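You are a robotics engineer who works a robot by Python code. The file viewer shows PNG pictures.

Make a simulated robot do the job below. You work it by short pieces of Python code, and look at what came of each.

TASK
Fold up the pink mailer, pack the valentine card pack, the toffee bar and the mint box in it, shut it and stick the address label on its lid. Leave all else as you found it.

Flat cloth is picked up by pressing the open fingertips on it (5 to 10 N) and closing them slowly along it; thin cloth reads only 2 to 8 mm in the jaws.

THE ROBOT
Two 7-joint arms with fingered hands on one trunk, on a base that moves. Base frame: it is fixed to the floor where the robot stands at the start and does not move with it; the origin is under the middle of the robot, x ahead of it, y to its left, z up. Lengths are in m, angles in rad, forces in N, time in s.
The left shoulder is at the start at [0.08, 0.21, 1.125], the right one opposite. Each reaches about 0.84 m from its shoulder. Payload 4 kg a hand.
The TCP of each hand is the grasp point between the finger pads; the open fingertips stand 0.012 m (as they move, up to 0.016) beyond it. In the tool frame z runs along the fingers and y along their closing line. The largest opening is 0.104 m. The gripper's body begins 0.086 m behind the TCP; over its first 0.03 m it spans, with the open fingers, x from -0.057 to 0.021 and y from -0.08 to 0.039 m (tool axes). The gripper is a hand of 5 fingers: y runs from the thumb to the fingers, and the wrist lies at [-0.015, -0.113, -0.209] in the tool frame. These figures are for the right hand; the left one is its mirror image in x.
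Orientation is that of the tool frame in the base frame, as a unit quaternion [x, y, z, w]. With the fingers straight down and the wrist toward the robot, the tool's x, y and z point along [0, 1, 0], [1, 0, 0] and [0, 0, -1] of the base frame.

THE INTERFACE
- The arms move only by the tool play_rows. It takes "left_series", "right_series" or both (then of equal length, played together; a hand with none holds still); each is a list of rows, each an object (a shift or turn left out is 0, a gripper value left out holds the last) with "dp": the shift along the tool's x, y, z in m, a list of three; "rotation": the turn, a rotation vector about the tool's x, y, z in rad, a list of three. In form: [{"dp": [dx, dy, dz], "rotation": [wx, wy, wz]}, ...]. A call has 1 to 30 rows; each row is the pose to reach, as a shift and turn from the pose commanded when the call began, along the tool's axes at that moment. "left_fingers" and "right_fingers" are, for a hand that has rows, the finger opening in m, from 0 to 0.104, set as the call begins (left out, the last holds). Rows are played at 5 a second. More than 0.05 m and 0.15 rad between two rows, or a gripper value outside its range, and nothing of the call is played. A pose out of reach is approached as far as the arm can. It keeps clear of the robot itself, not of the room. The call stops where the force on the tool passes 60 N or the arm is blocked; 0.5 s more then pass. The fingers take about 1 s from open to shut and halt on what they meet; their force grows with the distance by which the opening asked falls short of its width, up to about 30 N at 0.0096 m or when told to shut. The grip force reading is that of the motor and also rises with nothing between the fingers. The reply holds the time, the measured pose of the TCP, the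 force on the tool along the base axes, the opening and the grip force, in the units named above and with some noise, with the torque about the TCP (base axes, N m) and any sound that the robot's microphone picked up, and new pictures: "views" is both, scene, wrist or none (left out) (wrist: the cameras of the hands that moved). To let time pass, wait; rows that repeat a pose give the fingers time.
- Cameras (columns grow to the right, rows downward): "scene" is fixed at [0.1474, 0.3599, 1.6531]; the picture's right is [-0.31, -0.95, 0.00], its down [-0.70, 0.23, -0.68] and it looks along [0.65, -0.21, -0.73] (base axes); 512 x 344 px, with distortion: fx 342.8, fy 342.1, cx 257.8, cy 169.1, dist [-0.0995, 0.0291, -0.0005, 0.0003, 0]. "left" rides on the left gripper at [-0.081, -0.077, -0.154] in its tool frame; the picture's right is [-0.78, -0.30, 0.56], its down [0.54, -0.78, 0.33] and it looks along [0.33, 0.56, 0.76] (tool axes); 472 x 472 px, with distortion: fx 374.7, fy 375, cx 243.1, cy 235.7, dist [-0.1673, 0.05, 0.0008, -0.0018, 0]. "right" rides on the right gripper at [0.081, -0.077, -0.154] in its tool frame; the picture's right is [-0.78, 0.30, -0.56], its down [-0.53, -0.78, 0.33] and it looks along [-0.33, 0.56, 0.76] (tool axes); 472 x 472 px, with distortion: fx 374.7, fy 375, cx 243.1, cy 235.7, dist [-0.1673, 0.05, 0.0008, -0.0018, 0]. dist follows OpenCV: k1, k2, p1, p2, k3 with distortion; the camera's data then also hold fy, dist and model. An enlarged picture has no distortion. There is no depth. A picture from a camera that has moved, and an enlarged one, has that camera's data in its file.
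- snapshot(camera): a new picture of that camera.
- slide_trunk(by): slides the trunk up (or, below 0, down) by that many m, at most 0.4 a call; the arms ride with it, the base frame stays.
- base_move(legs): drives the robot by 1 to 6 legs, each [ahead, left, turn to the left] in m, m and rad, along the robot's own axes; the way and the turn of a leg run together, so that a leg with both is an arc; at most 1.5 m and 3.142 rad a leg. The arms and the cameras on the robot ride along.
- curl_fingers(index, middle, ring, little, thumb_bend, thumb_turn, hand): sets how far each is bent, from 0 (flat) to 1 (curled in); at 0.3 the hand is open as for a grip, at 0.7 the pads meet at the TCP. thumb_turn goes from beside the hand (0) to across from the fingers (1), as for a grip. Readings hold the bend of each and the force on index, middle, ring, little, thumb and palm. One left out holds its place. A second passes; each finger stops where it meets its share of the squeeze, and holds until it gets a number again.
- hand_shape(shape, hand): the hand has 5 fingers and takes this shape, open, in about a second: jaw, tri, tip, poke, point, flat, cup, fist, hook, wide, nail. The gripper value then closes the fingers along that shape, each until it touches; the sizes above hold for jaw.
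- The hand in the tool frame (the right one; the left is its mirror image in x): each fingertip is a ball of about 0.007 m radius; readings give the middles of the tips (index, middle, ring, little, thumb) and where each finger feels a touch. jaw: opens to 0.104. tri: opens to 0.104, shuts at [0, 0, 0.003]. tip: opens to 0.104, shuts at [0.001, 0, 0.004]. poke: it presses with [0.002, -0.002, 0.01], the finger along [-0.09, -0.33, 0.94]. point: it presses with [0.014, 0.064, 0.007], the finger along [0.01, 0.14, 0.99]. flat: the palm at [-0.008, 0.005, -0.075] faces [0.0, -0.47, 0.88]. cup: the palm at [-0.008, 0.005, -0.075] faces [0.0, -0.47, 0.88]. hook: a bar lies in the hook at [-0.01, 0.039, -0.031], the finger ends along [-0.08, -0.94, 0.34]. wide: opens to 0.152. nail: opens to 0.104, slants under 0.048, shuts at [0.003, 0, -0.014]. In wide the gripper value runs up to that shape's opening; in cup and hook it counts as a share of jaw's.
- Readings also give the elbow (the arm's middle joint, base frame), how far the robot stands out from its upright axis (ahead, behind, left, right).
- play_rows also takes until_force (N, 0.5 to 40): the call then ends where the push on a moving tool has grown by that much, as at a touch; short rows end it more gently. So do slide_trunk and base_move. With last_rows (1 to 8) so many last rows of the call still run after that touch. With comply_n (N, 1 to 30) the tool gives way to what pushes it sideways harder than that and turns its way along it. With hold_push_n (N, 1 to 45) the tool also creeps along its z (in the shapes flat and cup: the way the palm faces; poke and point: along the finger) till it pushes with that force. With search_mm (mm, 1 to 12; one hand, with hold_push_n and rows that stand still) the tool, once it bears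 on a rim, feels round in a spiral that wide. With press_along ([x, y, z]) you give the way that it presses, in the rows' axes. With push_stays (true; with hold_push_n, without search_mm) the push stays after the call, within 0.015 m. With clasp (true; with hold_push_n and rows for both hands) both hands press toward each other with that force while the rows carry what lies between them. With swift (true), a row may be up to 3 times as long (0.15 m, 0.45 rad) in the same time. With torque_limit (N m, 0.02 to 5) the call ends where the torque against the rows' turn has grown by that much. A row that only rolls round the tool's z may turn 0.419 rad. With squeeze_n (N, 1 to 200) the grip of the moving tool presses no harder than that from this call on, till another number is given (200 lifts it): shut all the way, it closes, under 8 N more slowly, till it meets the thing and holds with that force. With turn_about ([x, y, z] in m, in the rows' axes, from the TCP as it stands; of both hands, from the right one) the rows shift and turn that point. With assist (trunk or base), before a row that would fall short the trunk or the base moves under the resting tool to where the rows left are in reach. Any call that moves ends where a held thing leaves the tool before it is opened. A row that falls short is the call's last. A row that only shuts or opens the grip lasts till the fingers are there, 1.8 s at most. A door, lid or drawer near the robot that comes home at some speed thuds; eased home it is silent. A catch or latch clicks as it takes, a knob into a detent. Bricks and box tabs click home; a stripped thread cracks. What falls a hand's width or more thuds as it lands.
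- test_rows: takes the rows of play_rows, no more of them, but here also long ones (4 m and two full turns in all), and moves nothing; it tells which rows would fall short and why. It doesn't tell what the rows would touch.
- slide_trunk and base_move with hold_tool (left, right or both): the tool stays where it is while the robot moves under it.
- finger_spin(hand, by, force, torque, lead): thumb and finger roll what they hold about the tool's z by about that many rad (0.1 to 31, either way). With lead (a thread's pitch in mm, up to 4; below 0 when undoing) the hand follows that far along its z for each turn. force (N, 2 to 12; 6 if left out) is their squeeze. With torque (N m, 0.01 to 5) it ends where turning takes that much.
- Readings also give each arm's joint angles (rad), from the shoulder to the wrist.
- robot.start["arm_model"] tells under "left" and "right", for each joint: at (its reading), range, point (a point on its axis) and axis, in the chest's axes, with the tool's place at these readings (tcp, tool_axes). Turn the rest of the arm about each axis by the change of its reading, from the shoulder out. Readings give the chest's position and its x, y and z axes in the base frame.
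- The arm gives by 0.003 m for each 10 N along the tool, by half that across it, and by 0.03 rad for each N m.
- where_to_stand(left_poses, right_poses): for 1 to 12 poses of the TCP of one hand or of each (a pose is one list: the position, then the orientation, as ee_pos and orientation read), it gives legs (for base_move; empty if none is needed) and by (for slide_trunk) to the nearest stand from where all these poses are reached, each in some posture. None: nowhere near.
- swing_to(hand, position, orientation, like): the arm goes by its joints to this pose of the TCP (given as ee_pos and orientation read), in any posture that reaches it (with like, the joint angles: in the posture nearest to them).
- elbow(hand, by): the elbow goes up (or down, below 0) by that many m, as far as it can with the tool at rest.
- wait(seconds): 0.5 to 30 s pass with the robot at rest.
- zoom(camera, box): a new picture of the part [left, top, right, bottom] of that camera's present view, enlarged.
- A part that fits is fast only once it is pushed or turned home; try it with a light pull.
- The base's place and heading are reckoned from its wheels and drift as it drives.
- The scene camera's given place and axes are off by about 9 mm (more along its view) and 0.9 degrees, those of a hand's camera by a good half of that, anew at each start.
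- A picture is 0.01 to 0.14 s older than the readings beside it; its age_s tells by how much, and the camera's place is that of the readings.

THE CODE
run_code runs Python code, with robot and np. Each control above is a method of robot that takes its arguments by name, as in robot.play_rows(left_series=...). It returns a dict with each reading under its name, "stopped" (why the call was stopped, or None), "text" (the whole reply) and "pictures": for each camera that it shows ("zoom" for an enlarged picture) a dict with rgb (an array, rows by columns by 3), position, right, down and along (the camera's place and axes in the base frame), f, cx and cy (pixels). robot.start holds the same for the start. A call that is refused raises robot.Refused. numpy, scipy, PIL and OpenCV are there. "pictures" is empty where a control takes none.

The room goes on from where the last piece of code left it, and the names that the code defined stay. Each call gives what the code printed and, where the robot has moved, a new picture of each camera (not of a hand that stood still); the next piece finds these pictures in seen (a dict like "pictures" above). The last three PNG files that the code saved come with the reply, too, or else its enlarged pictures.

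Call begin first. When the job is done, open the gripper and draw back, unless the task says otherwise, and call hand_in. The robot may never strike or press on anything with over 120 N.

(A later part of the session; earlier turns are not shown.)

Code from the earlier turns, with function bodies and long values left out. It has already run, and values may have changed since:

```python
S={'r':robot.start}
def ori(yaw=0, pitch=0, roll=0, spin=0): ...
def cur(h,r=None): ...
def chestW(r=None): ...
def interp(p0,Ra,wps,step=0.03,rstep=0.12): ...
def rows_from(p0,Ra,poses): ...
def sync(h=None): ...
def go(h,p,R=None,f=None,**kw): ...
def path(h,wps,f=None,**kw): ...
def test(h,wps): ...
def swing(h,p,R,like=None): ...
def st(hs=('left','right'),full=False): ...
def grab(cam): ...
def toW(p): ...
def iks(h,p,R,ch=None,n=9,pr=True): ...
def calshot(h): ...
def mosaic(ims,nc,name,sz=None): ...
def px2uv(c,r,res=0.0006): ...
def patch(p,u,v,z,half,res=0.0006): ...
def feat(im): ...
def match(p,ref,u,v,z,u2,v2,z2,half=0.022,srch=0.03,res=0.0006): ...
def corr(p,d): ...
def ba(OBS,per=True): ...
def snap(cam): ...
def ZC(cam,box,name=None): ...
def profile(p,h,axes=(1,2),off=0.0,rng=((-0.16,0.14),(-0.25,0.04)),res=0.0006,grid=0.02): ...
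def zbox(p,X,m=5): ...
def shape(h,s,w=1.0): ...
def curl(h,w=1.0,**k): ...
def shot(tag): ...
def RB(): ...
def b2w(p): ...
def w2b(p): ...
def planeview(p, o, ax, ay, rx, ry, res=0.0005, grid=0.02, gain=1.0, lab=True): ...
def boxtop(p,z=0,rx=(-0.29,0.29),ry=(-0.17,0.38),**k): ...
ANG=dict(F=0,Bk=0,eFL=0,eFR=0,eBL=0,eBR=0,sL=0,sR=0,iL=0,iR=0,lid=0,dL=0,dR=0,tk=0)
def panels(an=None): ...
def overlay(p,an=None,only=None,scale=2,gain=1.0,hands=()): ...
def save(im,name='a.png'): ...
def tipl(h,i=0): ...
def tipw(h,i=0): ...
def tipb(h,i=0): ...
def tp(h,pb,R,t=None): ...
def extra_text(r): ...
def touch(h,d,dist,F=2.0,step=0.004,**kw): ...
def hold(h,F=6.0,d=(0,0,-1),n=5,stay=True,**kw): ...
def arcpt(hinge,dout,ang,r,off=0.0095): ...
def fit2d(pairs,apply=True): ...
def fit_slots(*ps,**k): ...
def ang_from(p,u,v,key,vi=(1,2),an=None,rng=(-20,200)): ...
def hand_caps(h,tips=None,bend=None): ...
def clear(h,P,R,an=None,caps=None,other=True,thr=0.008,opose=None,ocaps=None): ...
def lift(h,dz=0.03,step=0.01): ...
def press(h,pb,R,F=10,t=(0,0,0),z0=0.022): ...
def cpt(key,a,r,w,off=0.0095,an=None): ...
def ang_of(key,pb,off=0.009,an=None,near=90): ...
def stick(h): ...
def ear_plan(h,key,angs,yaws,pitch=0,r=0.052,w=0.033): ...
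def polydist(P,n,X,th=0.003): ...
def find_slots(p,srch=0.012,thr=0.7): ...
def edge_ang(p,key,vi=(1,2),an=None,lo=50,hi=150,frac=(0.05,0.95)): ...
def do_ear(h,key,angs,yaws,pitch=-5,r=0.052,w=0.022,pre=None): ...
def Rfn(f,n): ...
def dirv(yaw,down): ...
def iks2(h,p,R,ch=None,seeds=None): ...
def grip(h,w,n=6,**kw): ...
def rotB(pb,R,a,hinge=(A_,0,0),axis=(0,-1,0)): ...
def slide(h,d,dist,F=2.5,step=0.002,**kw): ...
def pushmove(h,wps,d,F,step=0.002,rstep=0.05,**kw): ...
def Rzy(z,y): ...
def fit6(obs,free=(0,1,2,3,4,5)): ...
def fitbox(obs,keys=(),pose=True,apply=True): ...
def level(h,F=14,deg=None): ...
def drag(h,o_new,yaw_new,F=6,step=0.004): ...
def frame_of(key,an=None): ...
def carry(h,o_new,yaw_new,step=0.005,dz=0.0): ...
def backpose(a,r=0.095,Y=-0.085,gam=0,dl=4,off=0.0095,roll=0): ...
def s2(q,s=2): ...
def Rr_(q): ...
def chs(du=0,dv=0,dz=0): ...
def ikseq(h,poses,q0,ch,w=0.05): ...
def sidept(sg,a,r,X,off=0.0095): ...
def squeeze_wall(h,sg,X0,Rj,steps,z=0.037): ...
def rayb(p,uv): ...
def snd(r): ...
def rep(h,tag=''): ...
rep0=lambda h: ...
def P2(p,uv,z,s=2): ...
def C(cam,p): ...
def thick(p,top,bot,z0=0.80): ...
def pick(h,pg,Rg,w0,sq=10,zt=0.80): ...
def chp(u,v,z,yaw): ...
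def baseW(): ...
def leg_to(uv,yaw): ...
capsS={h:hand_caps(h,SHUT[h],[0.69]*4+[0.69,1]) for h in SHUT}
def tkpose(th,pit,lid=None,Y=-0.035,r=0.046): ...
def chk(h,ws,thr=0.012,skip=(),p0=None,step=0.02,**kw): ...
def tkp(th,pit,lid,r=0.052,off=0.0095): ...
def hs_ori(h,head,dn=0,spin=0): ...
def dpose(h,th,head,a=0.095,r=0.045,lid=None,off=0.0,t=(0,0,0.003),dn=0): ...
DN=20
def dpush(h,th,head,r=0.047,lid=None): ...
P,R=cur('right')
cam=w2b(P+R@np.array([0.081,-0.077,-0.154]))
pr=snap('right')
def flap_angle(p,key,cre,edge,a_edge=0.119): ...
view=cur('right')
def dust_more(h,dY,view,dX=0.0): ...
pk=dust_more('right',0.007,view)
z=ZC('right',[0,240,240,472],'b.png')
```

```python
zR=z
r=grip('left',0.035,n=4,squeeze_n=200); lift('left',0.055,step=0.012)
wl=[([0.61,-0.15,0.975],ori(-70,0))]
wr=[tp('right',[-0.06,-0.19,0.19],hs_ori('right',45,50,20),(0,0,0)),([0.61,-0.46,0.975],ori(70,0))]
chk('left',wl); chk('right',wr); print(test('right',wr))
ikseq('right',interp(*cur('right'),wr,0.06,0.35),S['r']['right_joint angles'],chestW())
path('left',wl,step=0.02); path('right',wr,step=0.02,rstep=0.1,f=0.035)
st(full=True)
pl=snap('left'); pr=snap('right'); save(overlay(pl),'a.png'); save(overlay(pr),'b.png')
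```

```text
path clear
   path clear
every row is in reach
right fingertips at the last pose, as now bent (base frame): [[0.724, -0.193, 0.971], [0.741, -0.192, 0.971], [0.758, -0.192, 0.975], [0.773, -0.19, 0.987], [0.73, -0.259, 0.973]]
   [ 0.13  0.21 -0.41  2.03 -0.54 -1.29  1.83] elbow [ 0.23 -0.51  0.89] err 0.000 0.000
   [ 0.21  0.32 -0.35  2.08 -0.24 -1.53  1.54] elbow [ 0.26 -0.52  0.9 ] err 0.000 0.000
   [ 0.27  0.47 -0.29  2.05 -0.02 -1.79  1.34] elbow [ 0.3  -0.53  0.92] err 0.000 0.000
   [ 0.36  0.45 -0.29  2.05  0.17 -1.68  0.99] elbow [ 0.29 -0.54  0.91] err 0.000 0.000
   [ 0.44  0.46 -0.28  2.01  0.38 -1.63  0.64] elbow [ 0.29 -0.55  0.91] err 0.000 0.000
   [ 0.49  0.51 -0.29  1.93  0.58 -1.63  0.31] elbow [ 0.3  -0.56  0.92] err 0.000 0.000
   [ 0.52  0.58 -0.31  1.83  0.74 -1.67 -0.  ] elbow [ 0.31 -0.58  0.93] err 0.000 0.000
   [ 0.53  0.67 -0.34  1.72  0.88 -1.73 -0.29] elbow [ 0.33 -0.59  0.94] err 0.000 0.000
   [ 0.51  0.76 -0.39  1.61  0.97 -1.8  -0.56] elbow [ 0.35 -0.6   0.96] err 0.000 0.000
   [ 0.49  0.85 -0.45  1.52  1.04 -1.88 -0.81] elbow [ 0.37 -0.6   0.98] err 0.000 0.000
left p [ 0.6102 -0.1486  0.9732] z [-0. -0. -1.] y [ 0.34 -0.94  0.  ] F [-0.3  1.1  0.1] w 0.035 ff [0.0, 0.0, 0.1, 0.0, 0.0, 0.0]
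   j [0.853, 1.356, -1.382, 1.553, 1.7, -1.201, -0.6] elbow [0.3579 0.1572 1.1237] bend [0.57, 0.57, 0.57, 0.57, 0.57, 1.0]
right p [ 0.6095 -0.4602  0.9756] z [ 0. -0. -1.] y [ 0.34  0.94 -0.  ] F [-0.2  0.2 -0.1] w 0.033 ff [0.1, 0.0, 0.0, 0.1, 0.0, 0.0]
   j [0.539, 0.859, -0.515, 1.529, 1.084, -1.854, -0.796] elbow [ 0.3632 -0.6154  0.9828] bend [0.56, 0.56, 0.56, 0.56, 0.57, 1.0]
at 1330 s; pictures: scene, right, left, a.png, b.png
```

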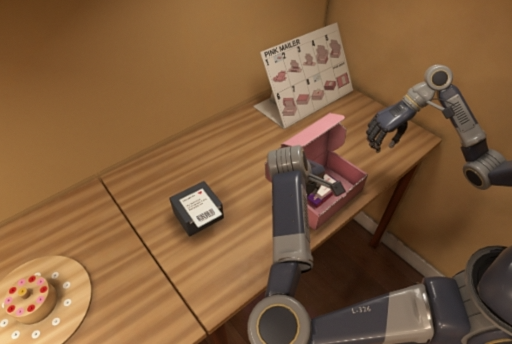

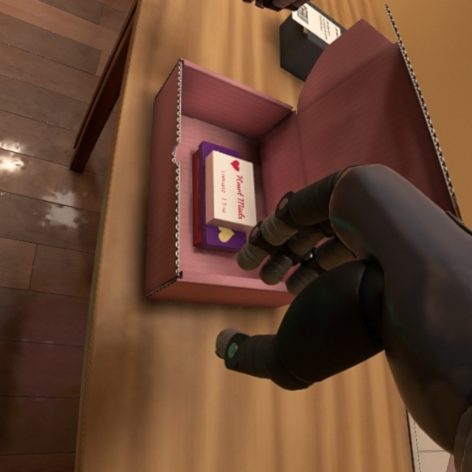

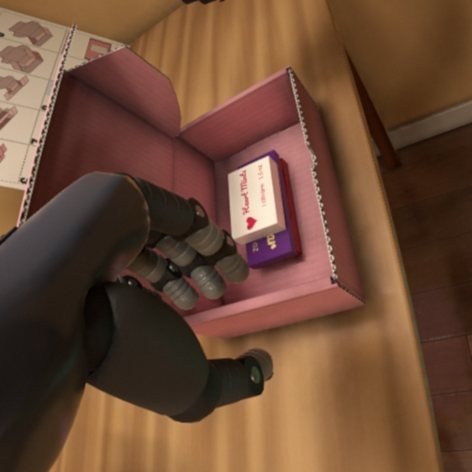

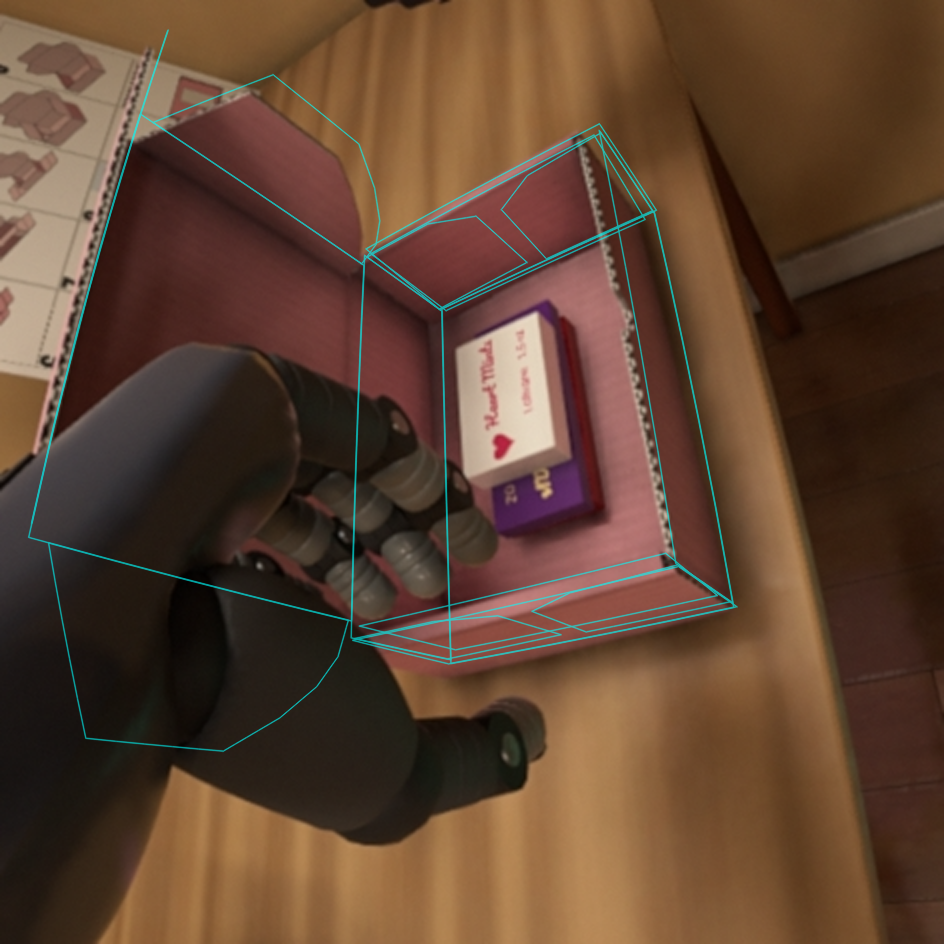

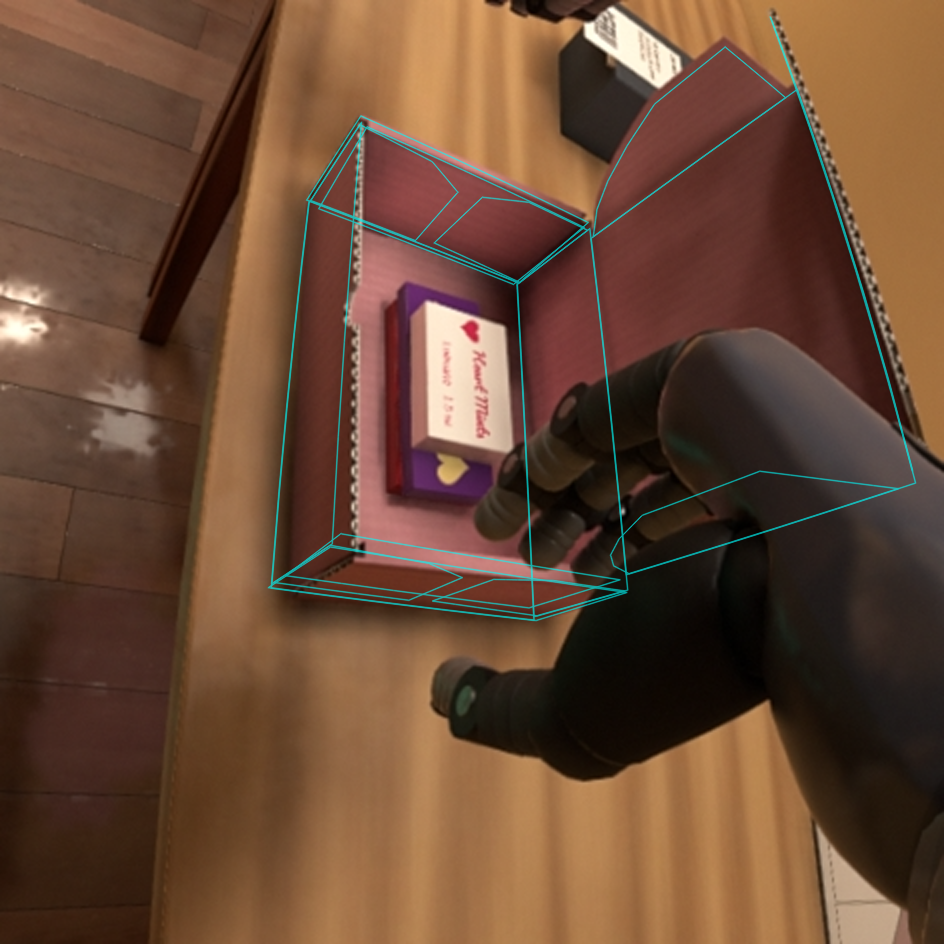

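```python
fitbox([(pl,(730,608),2,('sL',3)),(pl,(448,676),2,('sL',0)),(pl,(580,140),2,('F',2)),(pl,(670,560),2,('F',1)),(pl,(255,94),2,('dR',5)),(pl,(338,155),2,('dR',4)),(pr,(290,598),2,('sR',3)),(pr,(355,548),2,('F',2)),(pr,(360,124),2,('F',1)),(pr,(724,38),2,('dL',5)),(pl,(131,141),2,('dR',6))],keys=('dR','lid','dL'))
print(flap_angle(zR,'dR',[(150,196),(408,332)],(275,254)))
for X,pit in ((-0.03,0),(-0.04,0),(-0.05,0)):
    print(X,[c for c in clear('right',*tp('right',[X,-0.114,0.052],ori(90,pit),(0,0,0)),thr=0.02,other=False) if c[0] in ('dR','tk','lid','F')])
save(overlay(pl),'a.png'); save(overlay(pr),'b.png')
```

```text
o [ 0.6776 -0.2967  0.8015] yaw 4.8 {'dR': 89.3, 'lid': -1.4, 'dL': 1.9} res [ 1.4 -1.4 -0.8 -1.  -0.1 -0.7  0.5  1.1 -1.1 -1.5  1.1  1.1  0.  -3.4  1.1  0.4  1.8 -0.1 -0.8  1.   2.2  1.3]
(np.float64(90.0933288288558), [np.float64(-0.1045438601986072), np.float64(-0.10433319334810344)], array([ 0.0283, -0.1043,  0.1982]))
-0.03 [('dR', 'little1', 7), ('dR', 'palm', -5)]
-0.04 [('dR', 'little1', 13), ('dR', 'palm', 5)]
-0.05 [('F', 'index1', 13), ('F', 'index2', 10), ('F', 'index3', 12), ('dR', 'palm', 15)]
at 1330 s; pictures: a.png, b.png
```

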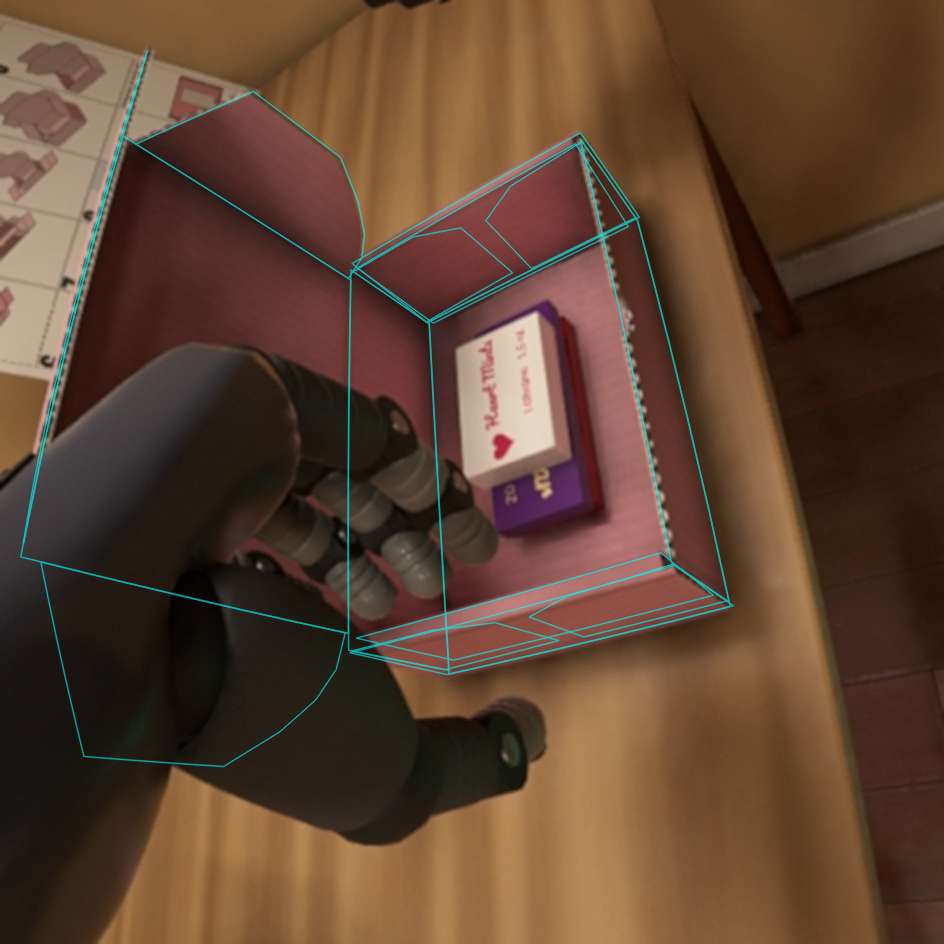

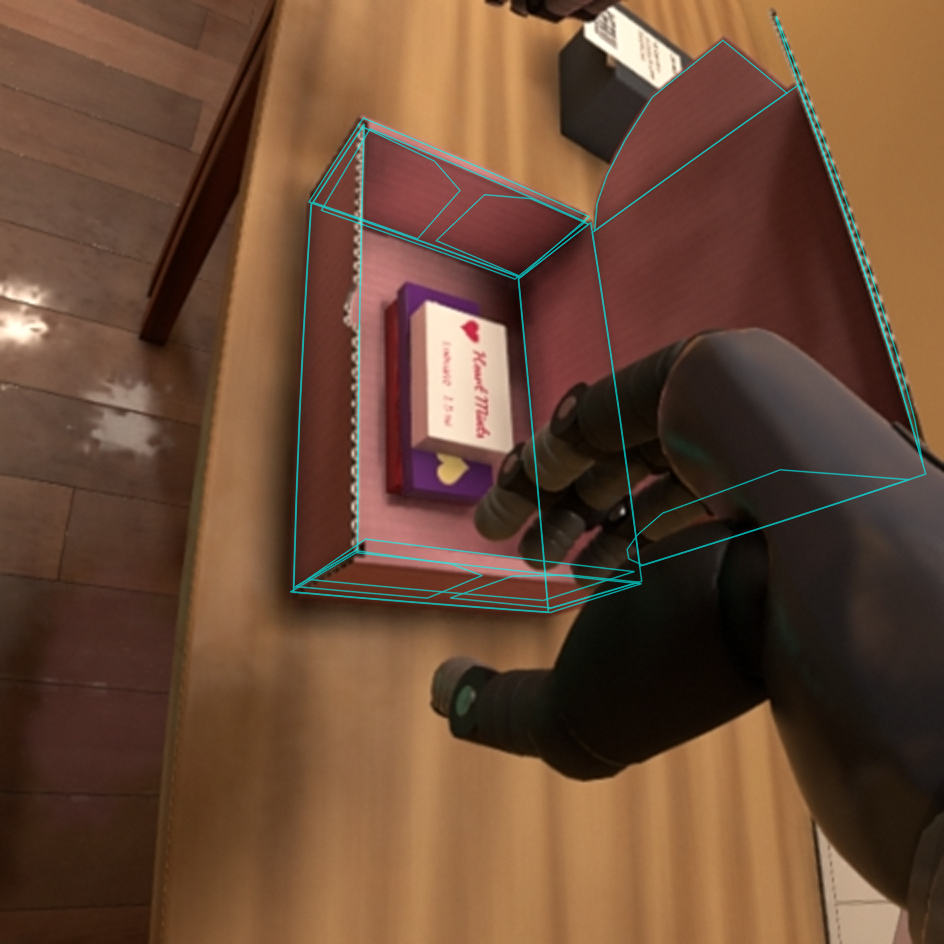

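```python
ANG['dR']=90
hr=tp('right',[-0.048,-0.114,0.052],ori(90,0),(0,0,0))
wr=[tp('right',[-0.052,-0.114,0.11],ori(90,0),(0,0,0)),hr]
chk('right',wr)
g0,_=dpose('left',ANG['dL'],80,dn=DN)
pre=(g0[0]-g0[1][:,2]*0.05,g0[1])
wl=[tp('left',[-0.01,0.21,0.19],hs_ori('left',70,50,20),(0,0,0)),pre]
chk('left',wl+[g0],thr=0.015)
spec=[(20,66),(40,50),(55,38),(70,25),(85,14)]
dps=[]
for s in spec:
    w,an=dpose('left',*s,dn=DN); dps.append(w); print(s,[c for c in clear('left',*w,an=an,caps=capsS['left'],thr=0.015,opose=hr,ocaps=capsS['right']) if not (c[0]=='dL')])
last=dpose('left',135,3,dn=DN,off=0.0095,r=0.045,t=(0,0.032,0.004))
print([c for c in clear('left',*last[0],an=last[1],thr=0.02,opose=hr,ocaps=capsS['right'])])
q=ikseq('left',interp(*cur('left'),wl+[g0]+dps+[last[0]],0.06,0.35),S['r']['left_joint angles'],chestW())
print(test('left',wl+[g0]+dps+[last[0]]))
```

```text
path clear
   ('dL', 'index3') (12, [0.084, 0.17, 0.173])
   ('dL', 'middle3') (12, [0.084, 0.17, 0.173])
(20, 66) []
(40, 50) []
(55, 38) []
(70, 25) []
(85, 14) []
[('dL', 'index2', 9), ('dL', 'index3', -6), ('dL', 'little3', 17), ('dL', 'middle2', 12), ('dL', 'middle3', -3), ('dL', 'ring2', 19), ('dL', 'ring3', 4)]
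   [ 0.94  1.32 -1.39  1.59  1.64 -1.1  -0.31] elbow [0.34 0.17 1.11] err 0.000 0.000
   [ 1.02  1.29 -1.4   1.66  1.52 -1.02  0.05] elbow [0.32 0.18 1.11] err 0.000 0.000
   [ 1.09  1.25 -1.41  1.74  1.35 -0.98  0.46] elbow [0.3  0.18 1.1 ] err 0.000 0.000
   [ 1.11  1.19 -1.39  1.81  1.13 -1.02  0.89] elbow [0.29 0.18 1.08] err 0.000 0.000
   [ 1.1   1.14 -1.36  1.86  0.94 -1.14  1.31] elbow [0.29 0.17 1.06] err 0.000 0.000
   [ 1.05  1.11 -1.32  1.89  0.8  -1.31  1.69] elbow [0.3  0.16 1.05] err 0.000 0.000
   [ 1.12  1.   -1.31  1.78  0.89 -1.    1.42] elbow [0.28 0.16 1.03] err 0.000 0.000
   [ 1.12  0.91 -1.27  1.59  1.17 -0.75  1.01] elbow [0.27 0.14 1.  ] err 0.000 0.000
   [ 0.97  0.79 -1.05  1.33  1.59 -0.73  0.41] elbow [0.29 0.1  0.98] err 0.000 0.000
   [ 0.88  0.77 -1.08  1.31  1.52 -0.62  0.46] elbow [0.3  0.09 0.97] err 0.000 0.000
   [ 0.84  0.51 -0.93  1.57  0.82 -0.61  0.95] elbow [0.26 0.03 0.93] err 0.000 0.000
   [ 0.61  0.29 -0.77  1.74  0.06 -0.66  1.51] elbow [ 0.24 -0.02  0.9 ] err 0.000 0.000
   [ 0.42  0.26 -0.74  1.77 -0.47 -0.81  1.98] elbow [ 0.24 -0.04  0.9 ] err 0.000 0.000
   [ 0.21  0.33 -0.77  1.71 -0.79 -1.12  2.34] elbow [ 0.26 -0.05  0.9 ] err 0.000 0.000
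   [ 0.02  0.45 -0.76  1.58 -0.9  -1.42  2.54] elbow [ 0.3  -0.06  0.92] err 0.000 0.000
   [-0.14  0.57 -0.73  1.41 -0.9  -1.59  2.65] elbow [ 0.34 -0.08  0.93] err 0.000 0.000
   [-0.31  0.7  -0.69  1.21 -0.88 -1.72  2.76] elbow [ 0.36 -0.12  0.95] err 0.000 0.000
every row is in reach
left fingertips at the last pose, as now bent (base frame): [[0.754, 0.042, 0.977], [0.749, 0.04, 0.961], [0.74, 0.037, 0.946], [0.725, 0.032, 0.937], [0.77, -0.006, 0.971]]
at 1330 s; pictures: scene
```

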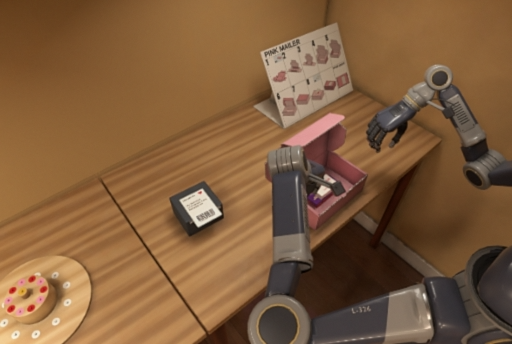

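```python
path('right',wr,step=0.015)
r=grip('right',0.0,n=7,squeeze_n=11); r=hold('right',9,n=6); rep('right')
path('left',wl,step=0.02,rstep=0.1,f=0.05); st('left',True)
pl=snap('left'); save(overlay(pl,only=['tk','lid','dR','dL','sL','Bk']),'a.png')
path('left',[g0],step=0.01); rep('left')
pr=snap('right'); save(overlay(pr,only=['tk','lid','dR','dL','sL','Bk','F']),'b.png')
```

```text
None 
 [-0.0378 -0.1064  0.0488] [-0.0493 -0.1259  0.0482] [5.8, 0.9, 4.0, 0.3, 12.1, 0.0] 0.0033 [-2.2 -1.2  8.2] []
left p [ 0.7402 -0.0899  0.9851] z [ 0.24 -0.91 -0.34] y [0.97 0.26 0.  ] F [ 0.5  0.1 -0.2] w 0.0492 ff [0.0, 0.1, 0.0, 0.1, 0.1, 0.0]
   j [1.031, 0.897, -1.241, 1.33, 1.749, -0.609, 0.394] elbow [0.2865 0.1326 0.9998] bend [0.51, 0.5, 0.51, 0.51, 0.51, 1.0]
 [0.1184 0.159  0.1584] [0.0555 0.1446 0.1695] [0.0, 0.1, 0.1, 0.0, 0.0, 0.1] 0.0492 [-0.5  0.1  0.5] []
at 1347 s; pictures: scene, right, left, a.png, b.png
```

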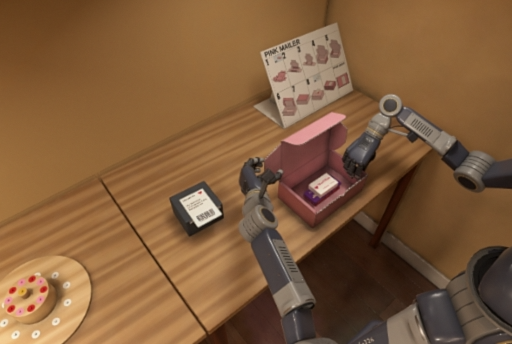

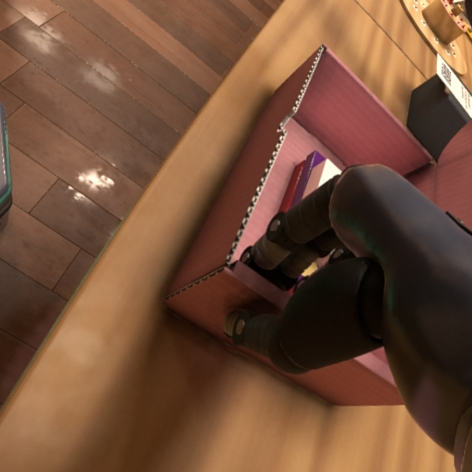

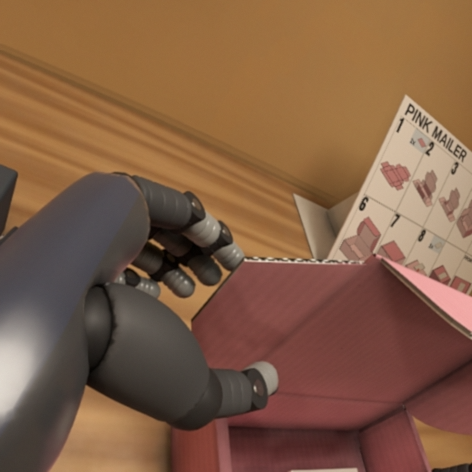

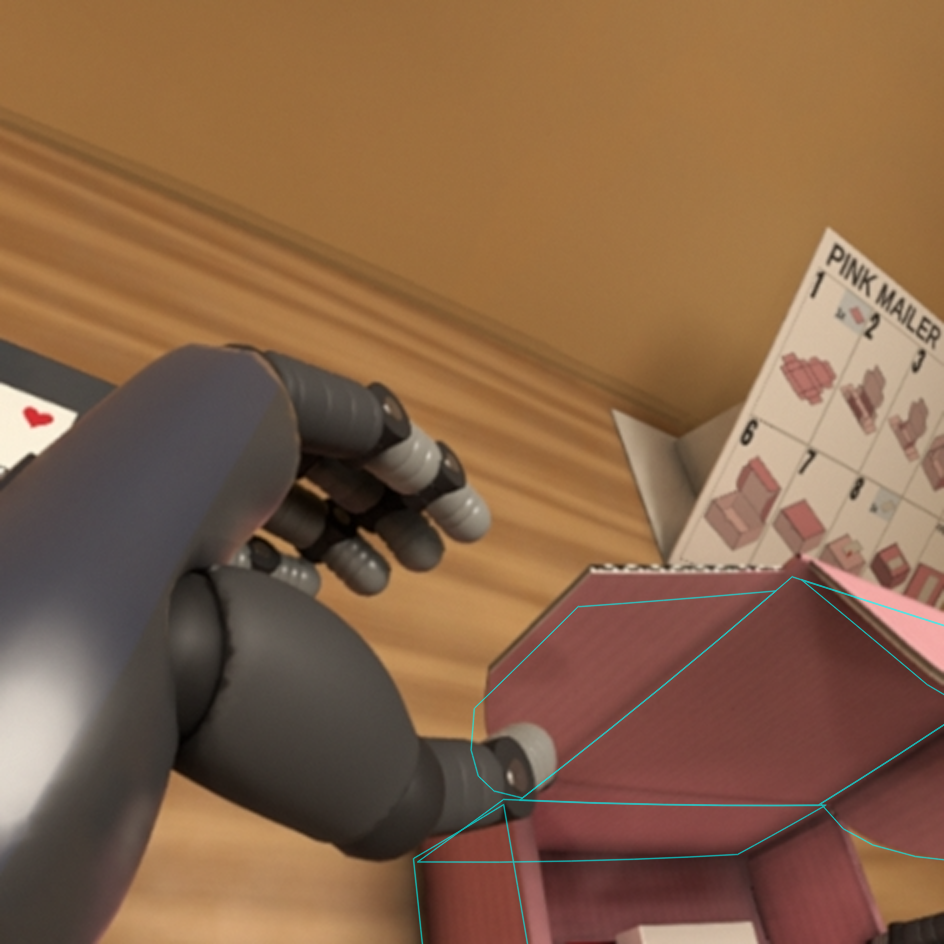

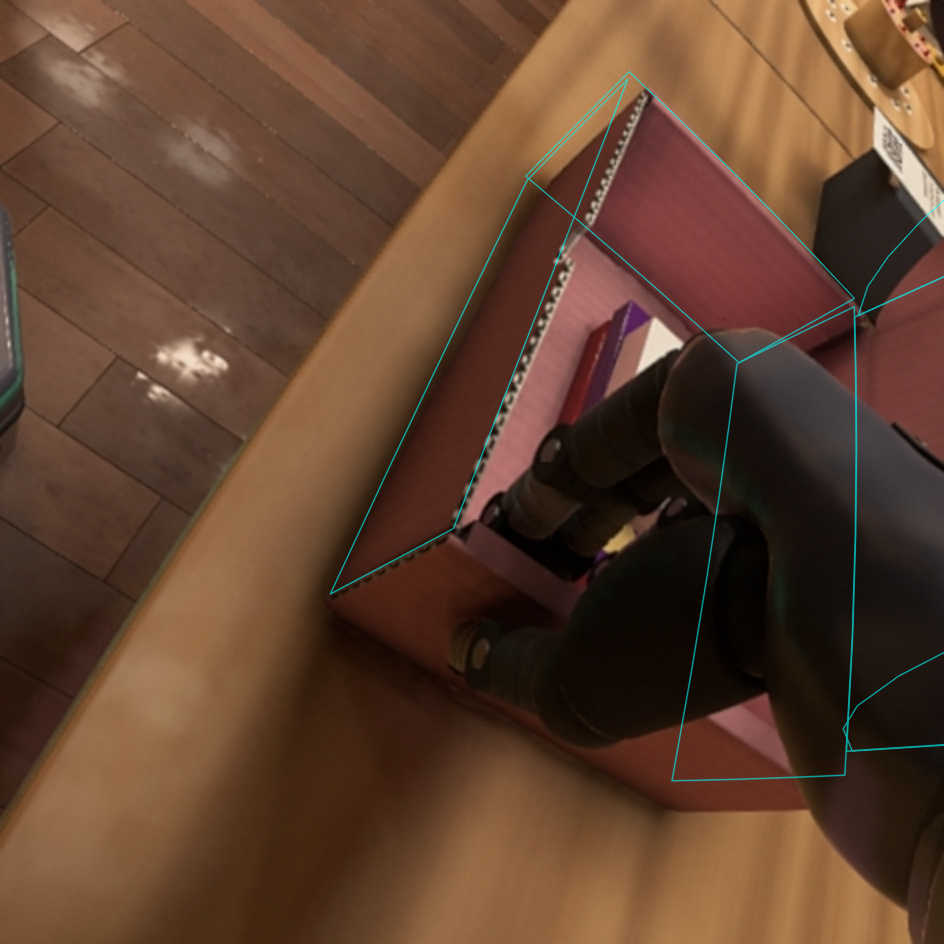

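```python
fitbox([(pr,(649,95),2,('F',1)),(pr,(456,524),2,('F',2)),(pr,(332,596),2,('sR',3)),(pr,(672,810),2,('sR',0)),(pr,(868,322),2,('lid',0)),(pl,(590,569),2,('dL',5)),(pl,(489,672),2,('dL',4)),(pl,(802,556),2,('lid',1)),(pl,(820,810),2,('lid',3))],keys=('dL','lid'))
g0,_=dpose('left',ANG['dL'],80,dn=DN)
path('left',[g0],step=0.005); rep('left')
r=grip('left',0.0,n=8,squeeze_n=7); rep('left')
dps=[dpose('left',*s,dn=DN)[0] for s in [(20,66),(40,50),(55,38),(70,25),(85,14)]]
path('left',dps,step=0.005,rstep=0.06); rep('left'); rep('right'); st('left',True)
pl=snap('left'); save(overlay(pl,an={'dL':82},only=['tk','lid','dR','dL','sL','Bk']),'a.png')
pr=snap('right'); save(overlay(pr,an={'dL':82},only=['tk','lid','dR','dL','sL','Bk','F']),'b.png')
```

```text
o [ 0.6843 -0.2994  0.8015] yaw 1.9 {'dL': 1.8, 'lid': -0.4} res [-0.2  1.6 -0.1  1.3 -3.3 -0.5 -0.9 -2.4  0.1  9.9 -0.7  1.5 -0.6 -0.7 -3.3  0.2  2.1 -3.3]
 [0.1156 0.1607 0.155 ] [0.0526 0.1466 0.1661] [0.0, 0.0, 0.0, 0.1, 0.0, 0.0] 0.0492 [ 0.2  0.  -0.7] []
 [0.0898 0.1562 0.1548] [0.0759 0.1512 0.1657] [2.6, 3.5, 2.0, 0.0, 7.9, 0.1] 0.0 [ 0.7 -1.4 -0.9] []
 [0.0424 0.1177 0.1587] [0.0402 0.1041 0.17  ] [2.0, 3.9, 2.6, 0.0, 6.7, 0.1] 0.0 [0.5 2.2 0.2] []
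 [-0.0399 -0.1073  0.0454] [-0.0499 -0.1279  0.0469] [6.1, 2.0, 0.4, 2.2, 12.0, 0.0] 0.004 [-1.3 -0.8  7.6] []
left p [ 0.7207 -0.1852  0.9724] z [ 0.92 -0.19 -0.34] y [0.21 0.98 0.  ] F [0.5 2.2 0.2] w 0.0 ff [2.0, 3.9, 2.6, 0.0, 6.7, 0.1]
   j [0.096, 0.489, -0.848, 1.564, -0.838, -1.391, 2.539] elbow [ 0.3108 -0.047   0.9228] bend [0.7, 0.7, 0.71, 0.72, 0.7, 1.0]
at 1356 s; pictures: scene, left, a.png, b.png
```

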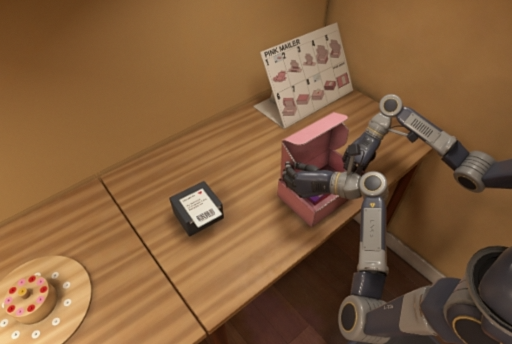

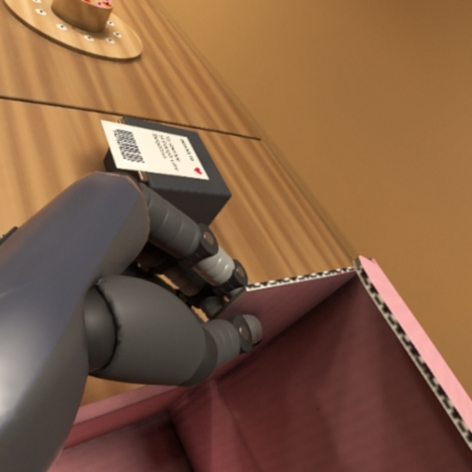

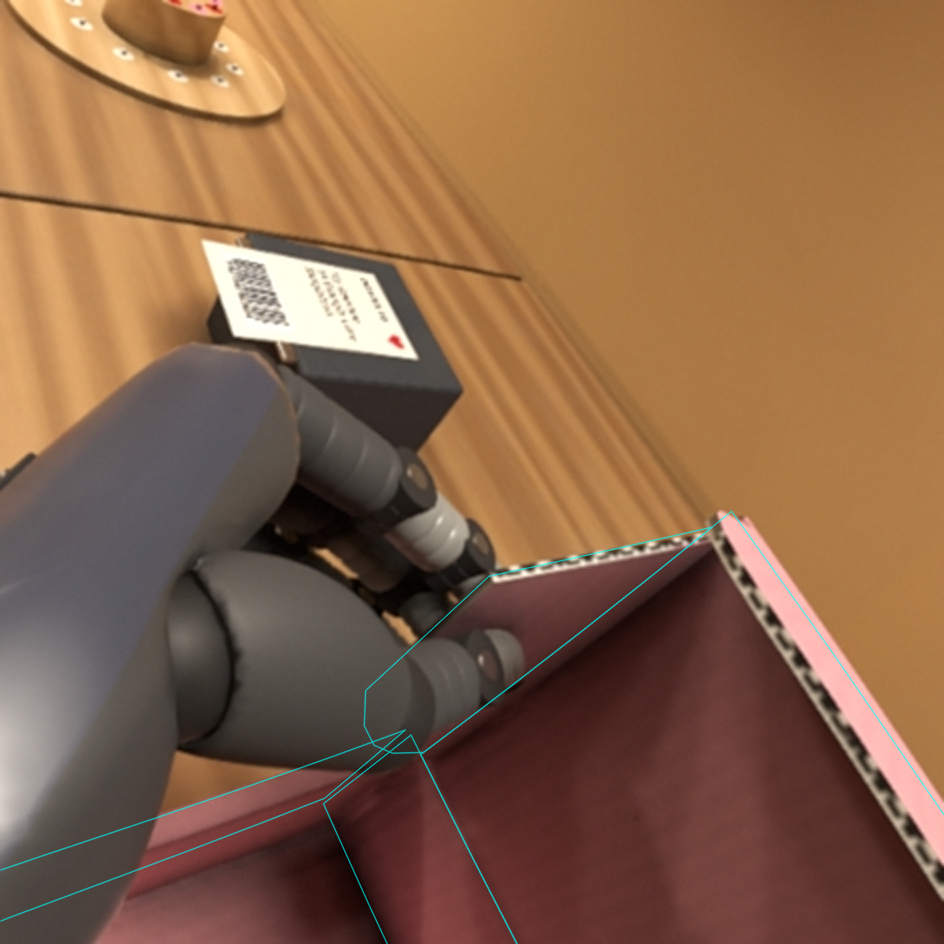

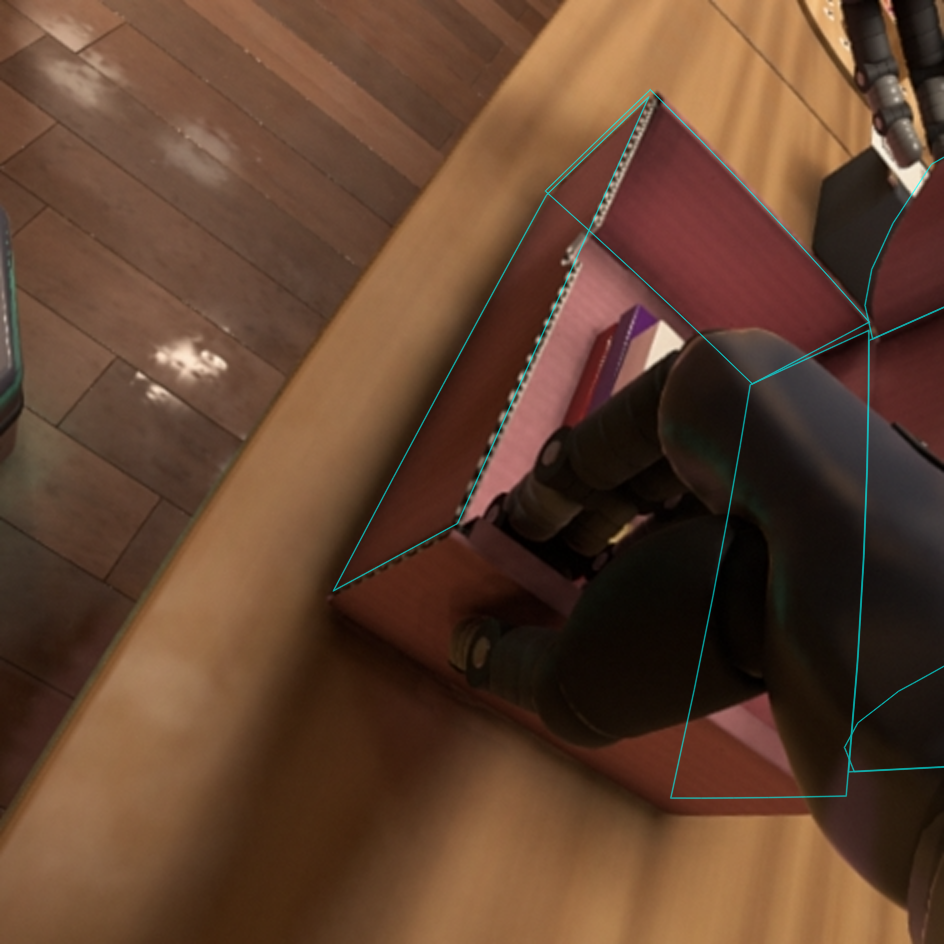

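```python
w,_=dpose('left',72,14,dn=DN,r=0.047,off=0.0095,t=(0,0.032,0.004))
path('left',[w]*3,f=0.05,step=0.01,squeeze_n=200); rep('left')
ws=[dpush('left',th,hd,r=0.045) for th,hd in ((85,13),(100,10),(112,7),(122,5),(128,4))]
print(test('left',ws))
path('left',ws+ws[-1:],step=0.004,rstep=0.06); rep('left'); rep('right')
pk=snap('left'); save(overlay(pk,an={'dL':120},only=['tk','lid','dL']),'a.png')
w0=dpush('left',74,10,r=0.045); back=(w0[0]-w0[1][:,2]*0.06,w0[1])
path('left',ws[::-1]+[w0],step=0.008); path('left',[back],step=0.015)
P,R=cur('left'); cam=w2b(snap('left')['position']); print(cam)
viewL=(P+RB()@np.array([0,0.102-cam[1],0]),R); path('left',[viewL],step=0.015)
ANG['dL']=88
pr=snap('right'); save(overlay(pr,only=['tk','lid','dR','dL','sL','Bk','F']),'c.png')
z=ZC('left',[232,240,472,472],'b.png')
```

```text
[0.0427 0.1341 0.1596] [0.0305 0.0682 0.1706] [0.2, 0.6, 0.0, 0.0, 0.1, 0.0] 0.0496 [ 0.7  1.8 -0.2] []
every row is in reach
left fingertips at the last pose, as now bent (base frame): [[0.758, 0.051, 0.975], [0.752, 0.05, 0.959], [0.742, 0.05, 0.945], [0.726, 0.042, 0.935], [0.776, -0.013, 0.969]]
 [0.043  0.0851 0.1549] [0.0432 0.0191 0.165 ] [1.9, 0.0, 0.0, 0.0, 0.1, 0.1] 0.0508 [ 0.6  1.8 -0.7] []
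 [-0.0397 -0.1076  0.0453] [-0.0495 -0.1274  0.0479] [5.9, 1.6, 0.1, 1.4, 11.9, 0.0] 0.0033 [ 0.4 -3.   8.5] []
[-0.1444  0.0576  0.3234]
at 1366 s; pictures: scene, left, a.png, c.png, b.png
```

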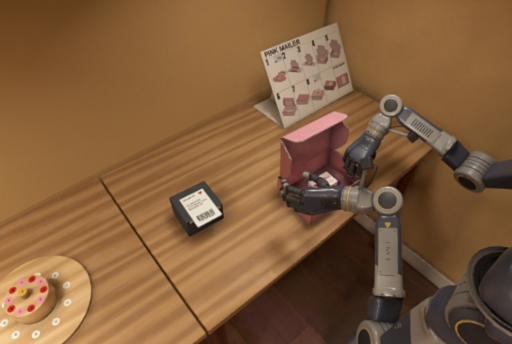

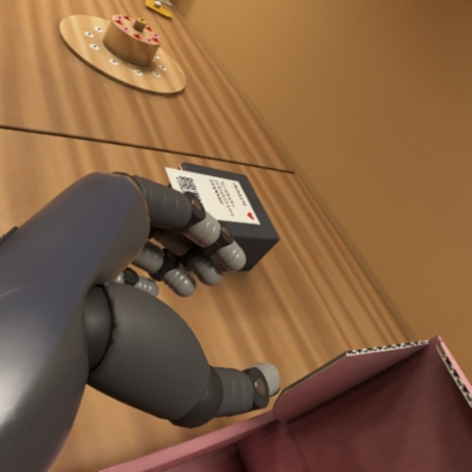

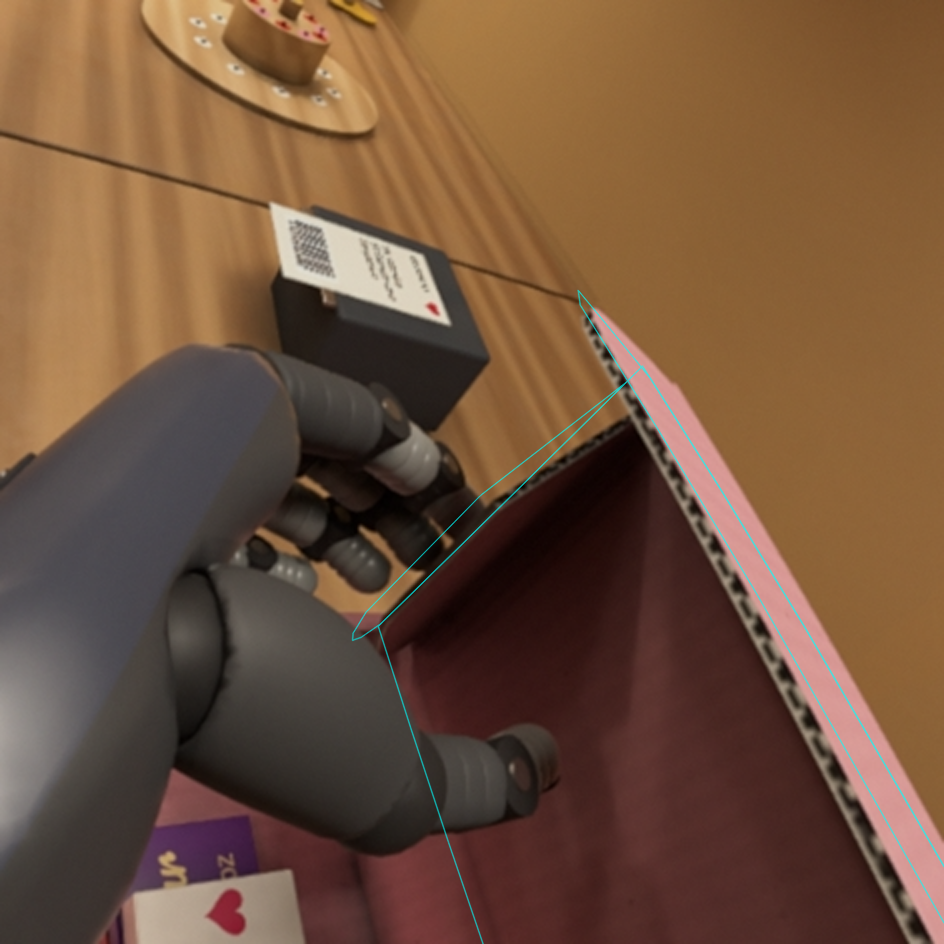

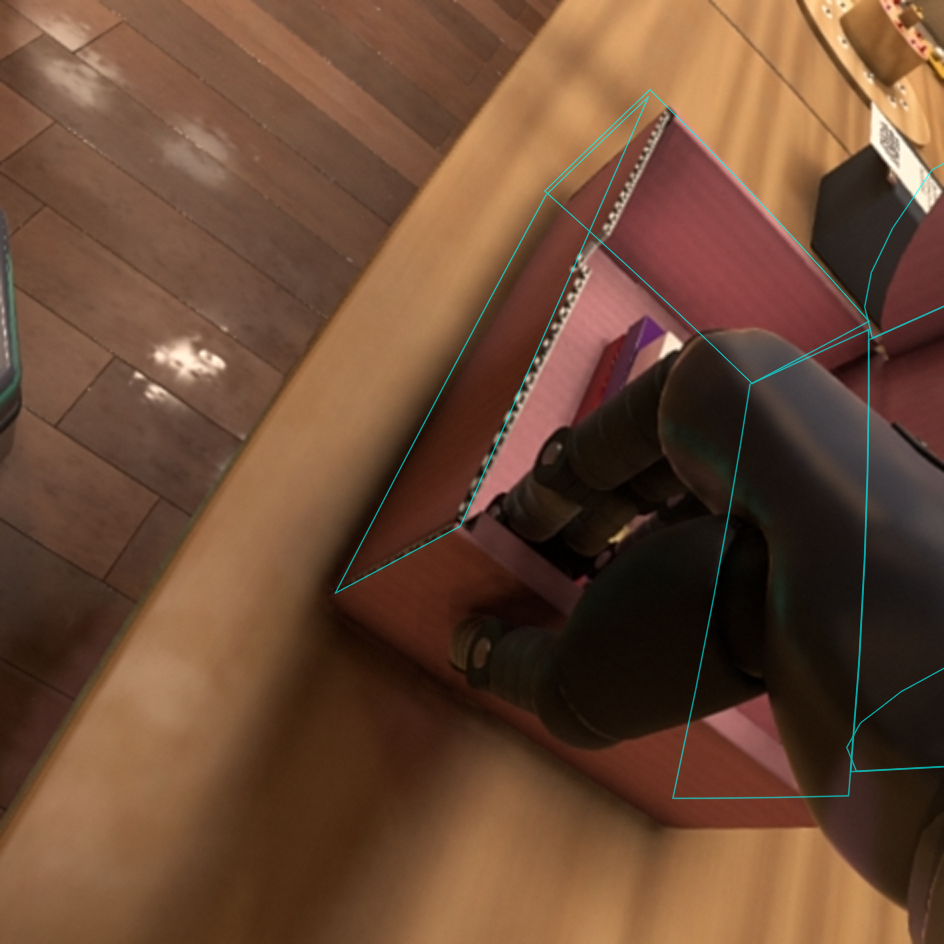

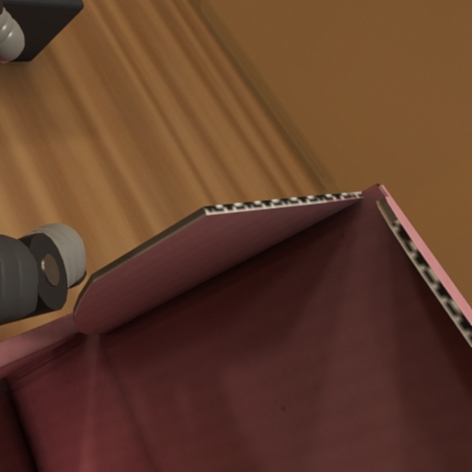

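```python
r=hold('right',14,n=6); rep('right')
pr=snap('right'); pl=snap('left')
ANG['dL']=75
fitbox([(pr,(670,111),2,('F',1)),(pr,(461,522),2,('F',2)),(pr,(336,594),2,('sR',3)),(pr,(662,826),2,('sR',0)),(pr,(882,350),2,('lid',0)),(z,(204,211),1,('dL',5)),(z,(94,276),1,('dL',4)),(z,(381,184),1,('lid',1)),(z,(100,334),1,('lid',0))],keys=('dL','lid'))
print(flap_angle(z,'dL',[(105,332),(355,207)],(206,214)))
ws=[dpush('left',th,hd,r=0.044,lid=ld) for th,hd,ld in ((85,13,0),(100,10,0.5),(112,7,1),(122,5,1),(130,4,1))]
w0=dpush('left',64,12,r=0.044); back=(w0[0]-w0[1][:,2]*0.06,w0[1])
path('left',[back,w0],step=0.015)
path('left',ws+ws[-1:],step=0.004,rstep=0.06); rep('left'); rep('right')
pk=snap('left'); save(overlay(pk,an={'dL':120,'lid':1},only=['tk','lid','dL']),'a.png')
w0=dpush('left',74,10,r=0.045); back=(w0[0]-w0[1][:,2]*0.06,w0[1])
path('left',ws[::-1]+[w0],step=0.008); path('left',[back],step=0.015)
P,R=cur('left'); cam=w2b(snap('left')['position']); print(cam)
viewL=(P+RB()@np.array([0,0.104-cam[1],0]),R); path('left',[viewL],step=0.015)
ANG['dL']=88
pr=snap('right'); save(overlay(pr,only=['tk','lid','dR','dL','sL','Bk','F']),'c.png')
z=ZC('left',[232,240,472,472],'b.png')
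```

```text
None 
 [-0.0385 -0.1065  0.0452] [-0.0483 -0.1263  0.0478] [7.1, 1.7, 0.0, 1.4, 13.0, 0.1] 0.0046 [-2.6 -2.5 13.7] []
o [ 0.6905 -0.3028  0.8015] yaw -1.3 {'dL': 76.2, 'lid': -0.3} res [ 0.3  2.4  2.1  0.2 -2.6 -0.8  4.1 -1.3  0.4  7.8  0.7 -0.8 -0.3  0.5 -1.8  3.5 -1.4  0.3]
(np.float64(76.38568500858963), [np.float64(0.10677578783875659), np.float64(0.10492210537031557)], array([0.026 , 0.1207, 0.1956]))
 [0.0404 0.089  0.1574] [0.0403 0.0217 0.1674] [2.2, 0.0, 0.0, 0.1, 0.0, 0.1] 0.0511 [-0.1  1.8  0.4] []
 [-0.0388 -0.1052  0.045 ] [-0.0475 -0.1255  0.0476] [7.1, 1.8, 0.0, 1.4, 12.9, 0.0] 0.0043 [-2.3 -2.2 13.3] []
[-0.1449  0.0556  0.3211]
at 1379 s; pictures: scene, left, a.png, c.png, b.png
```

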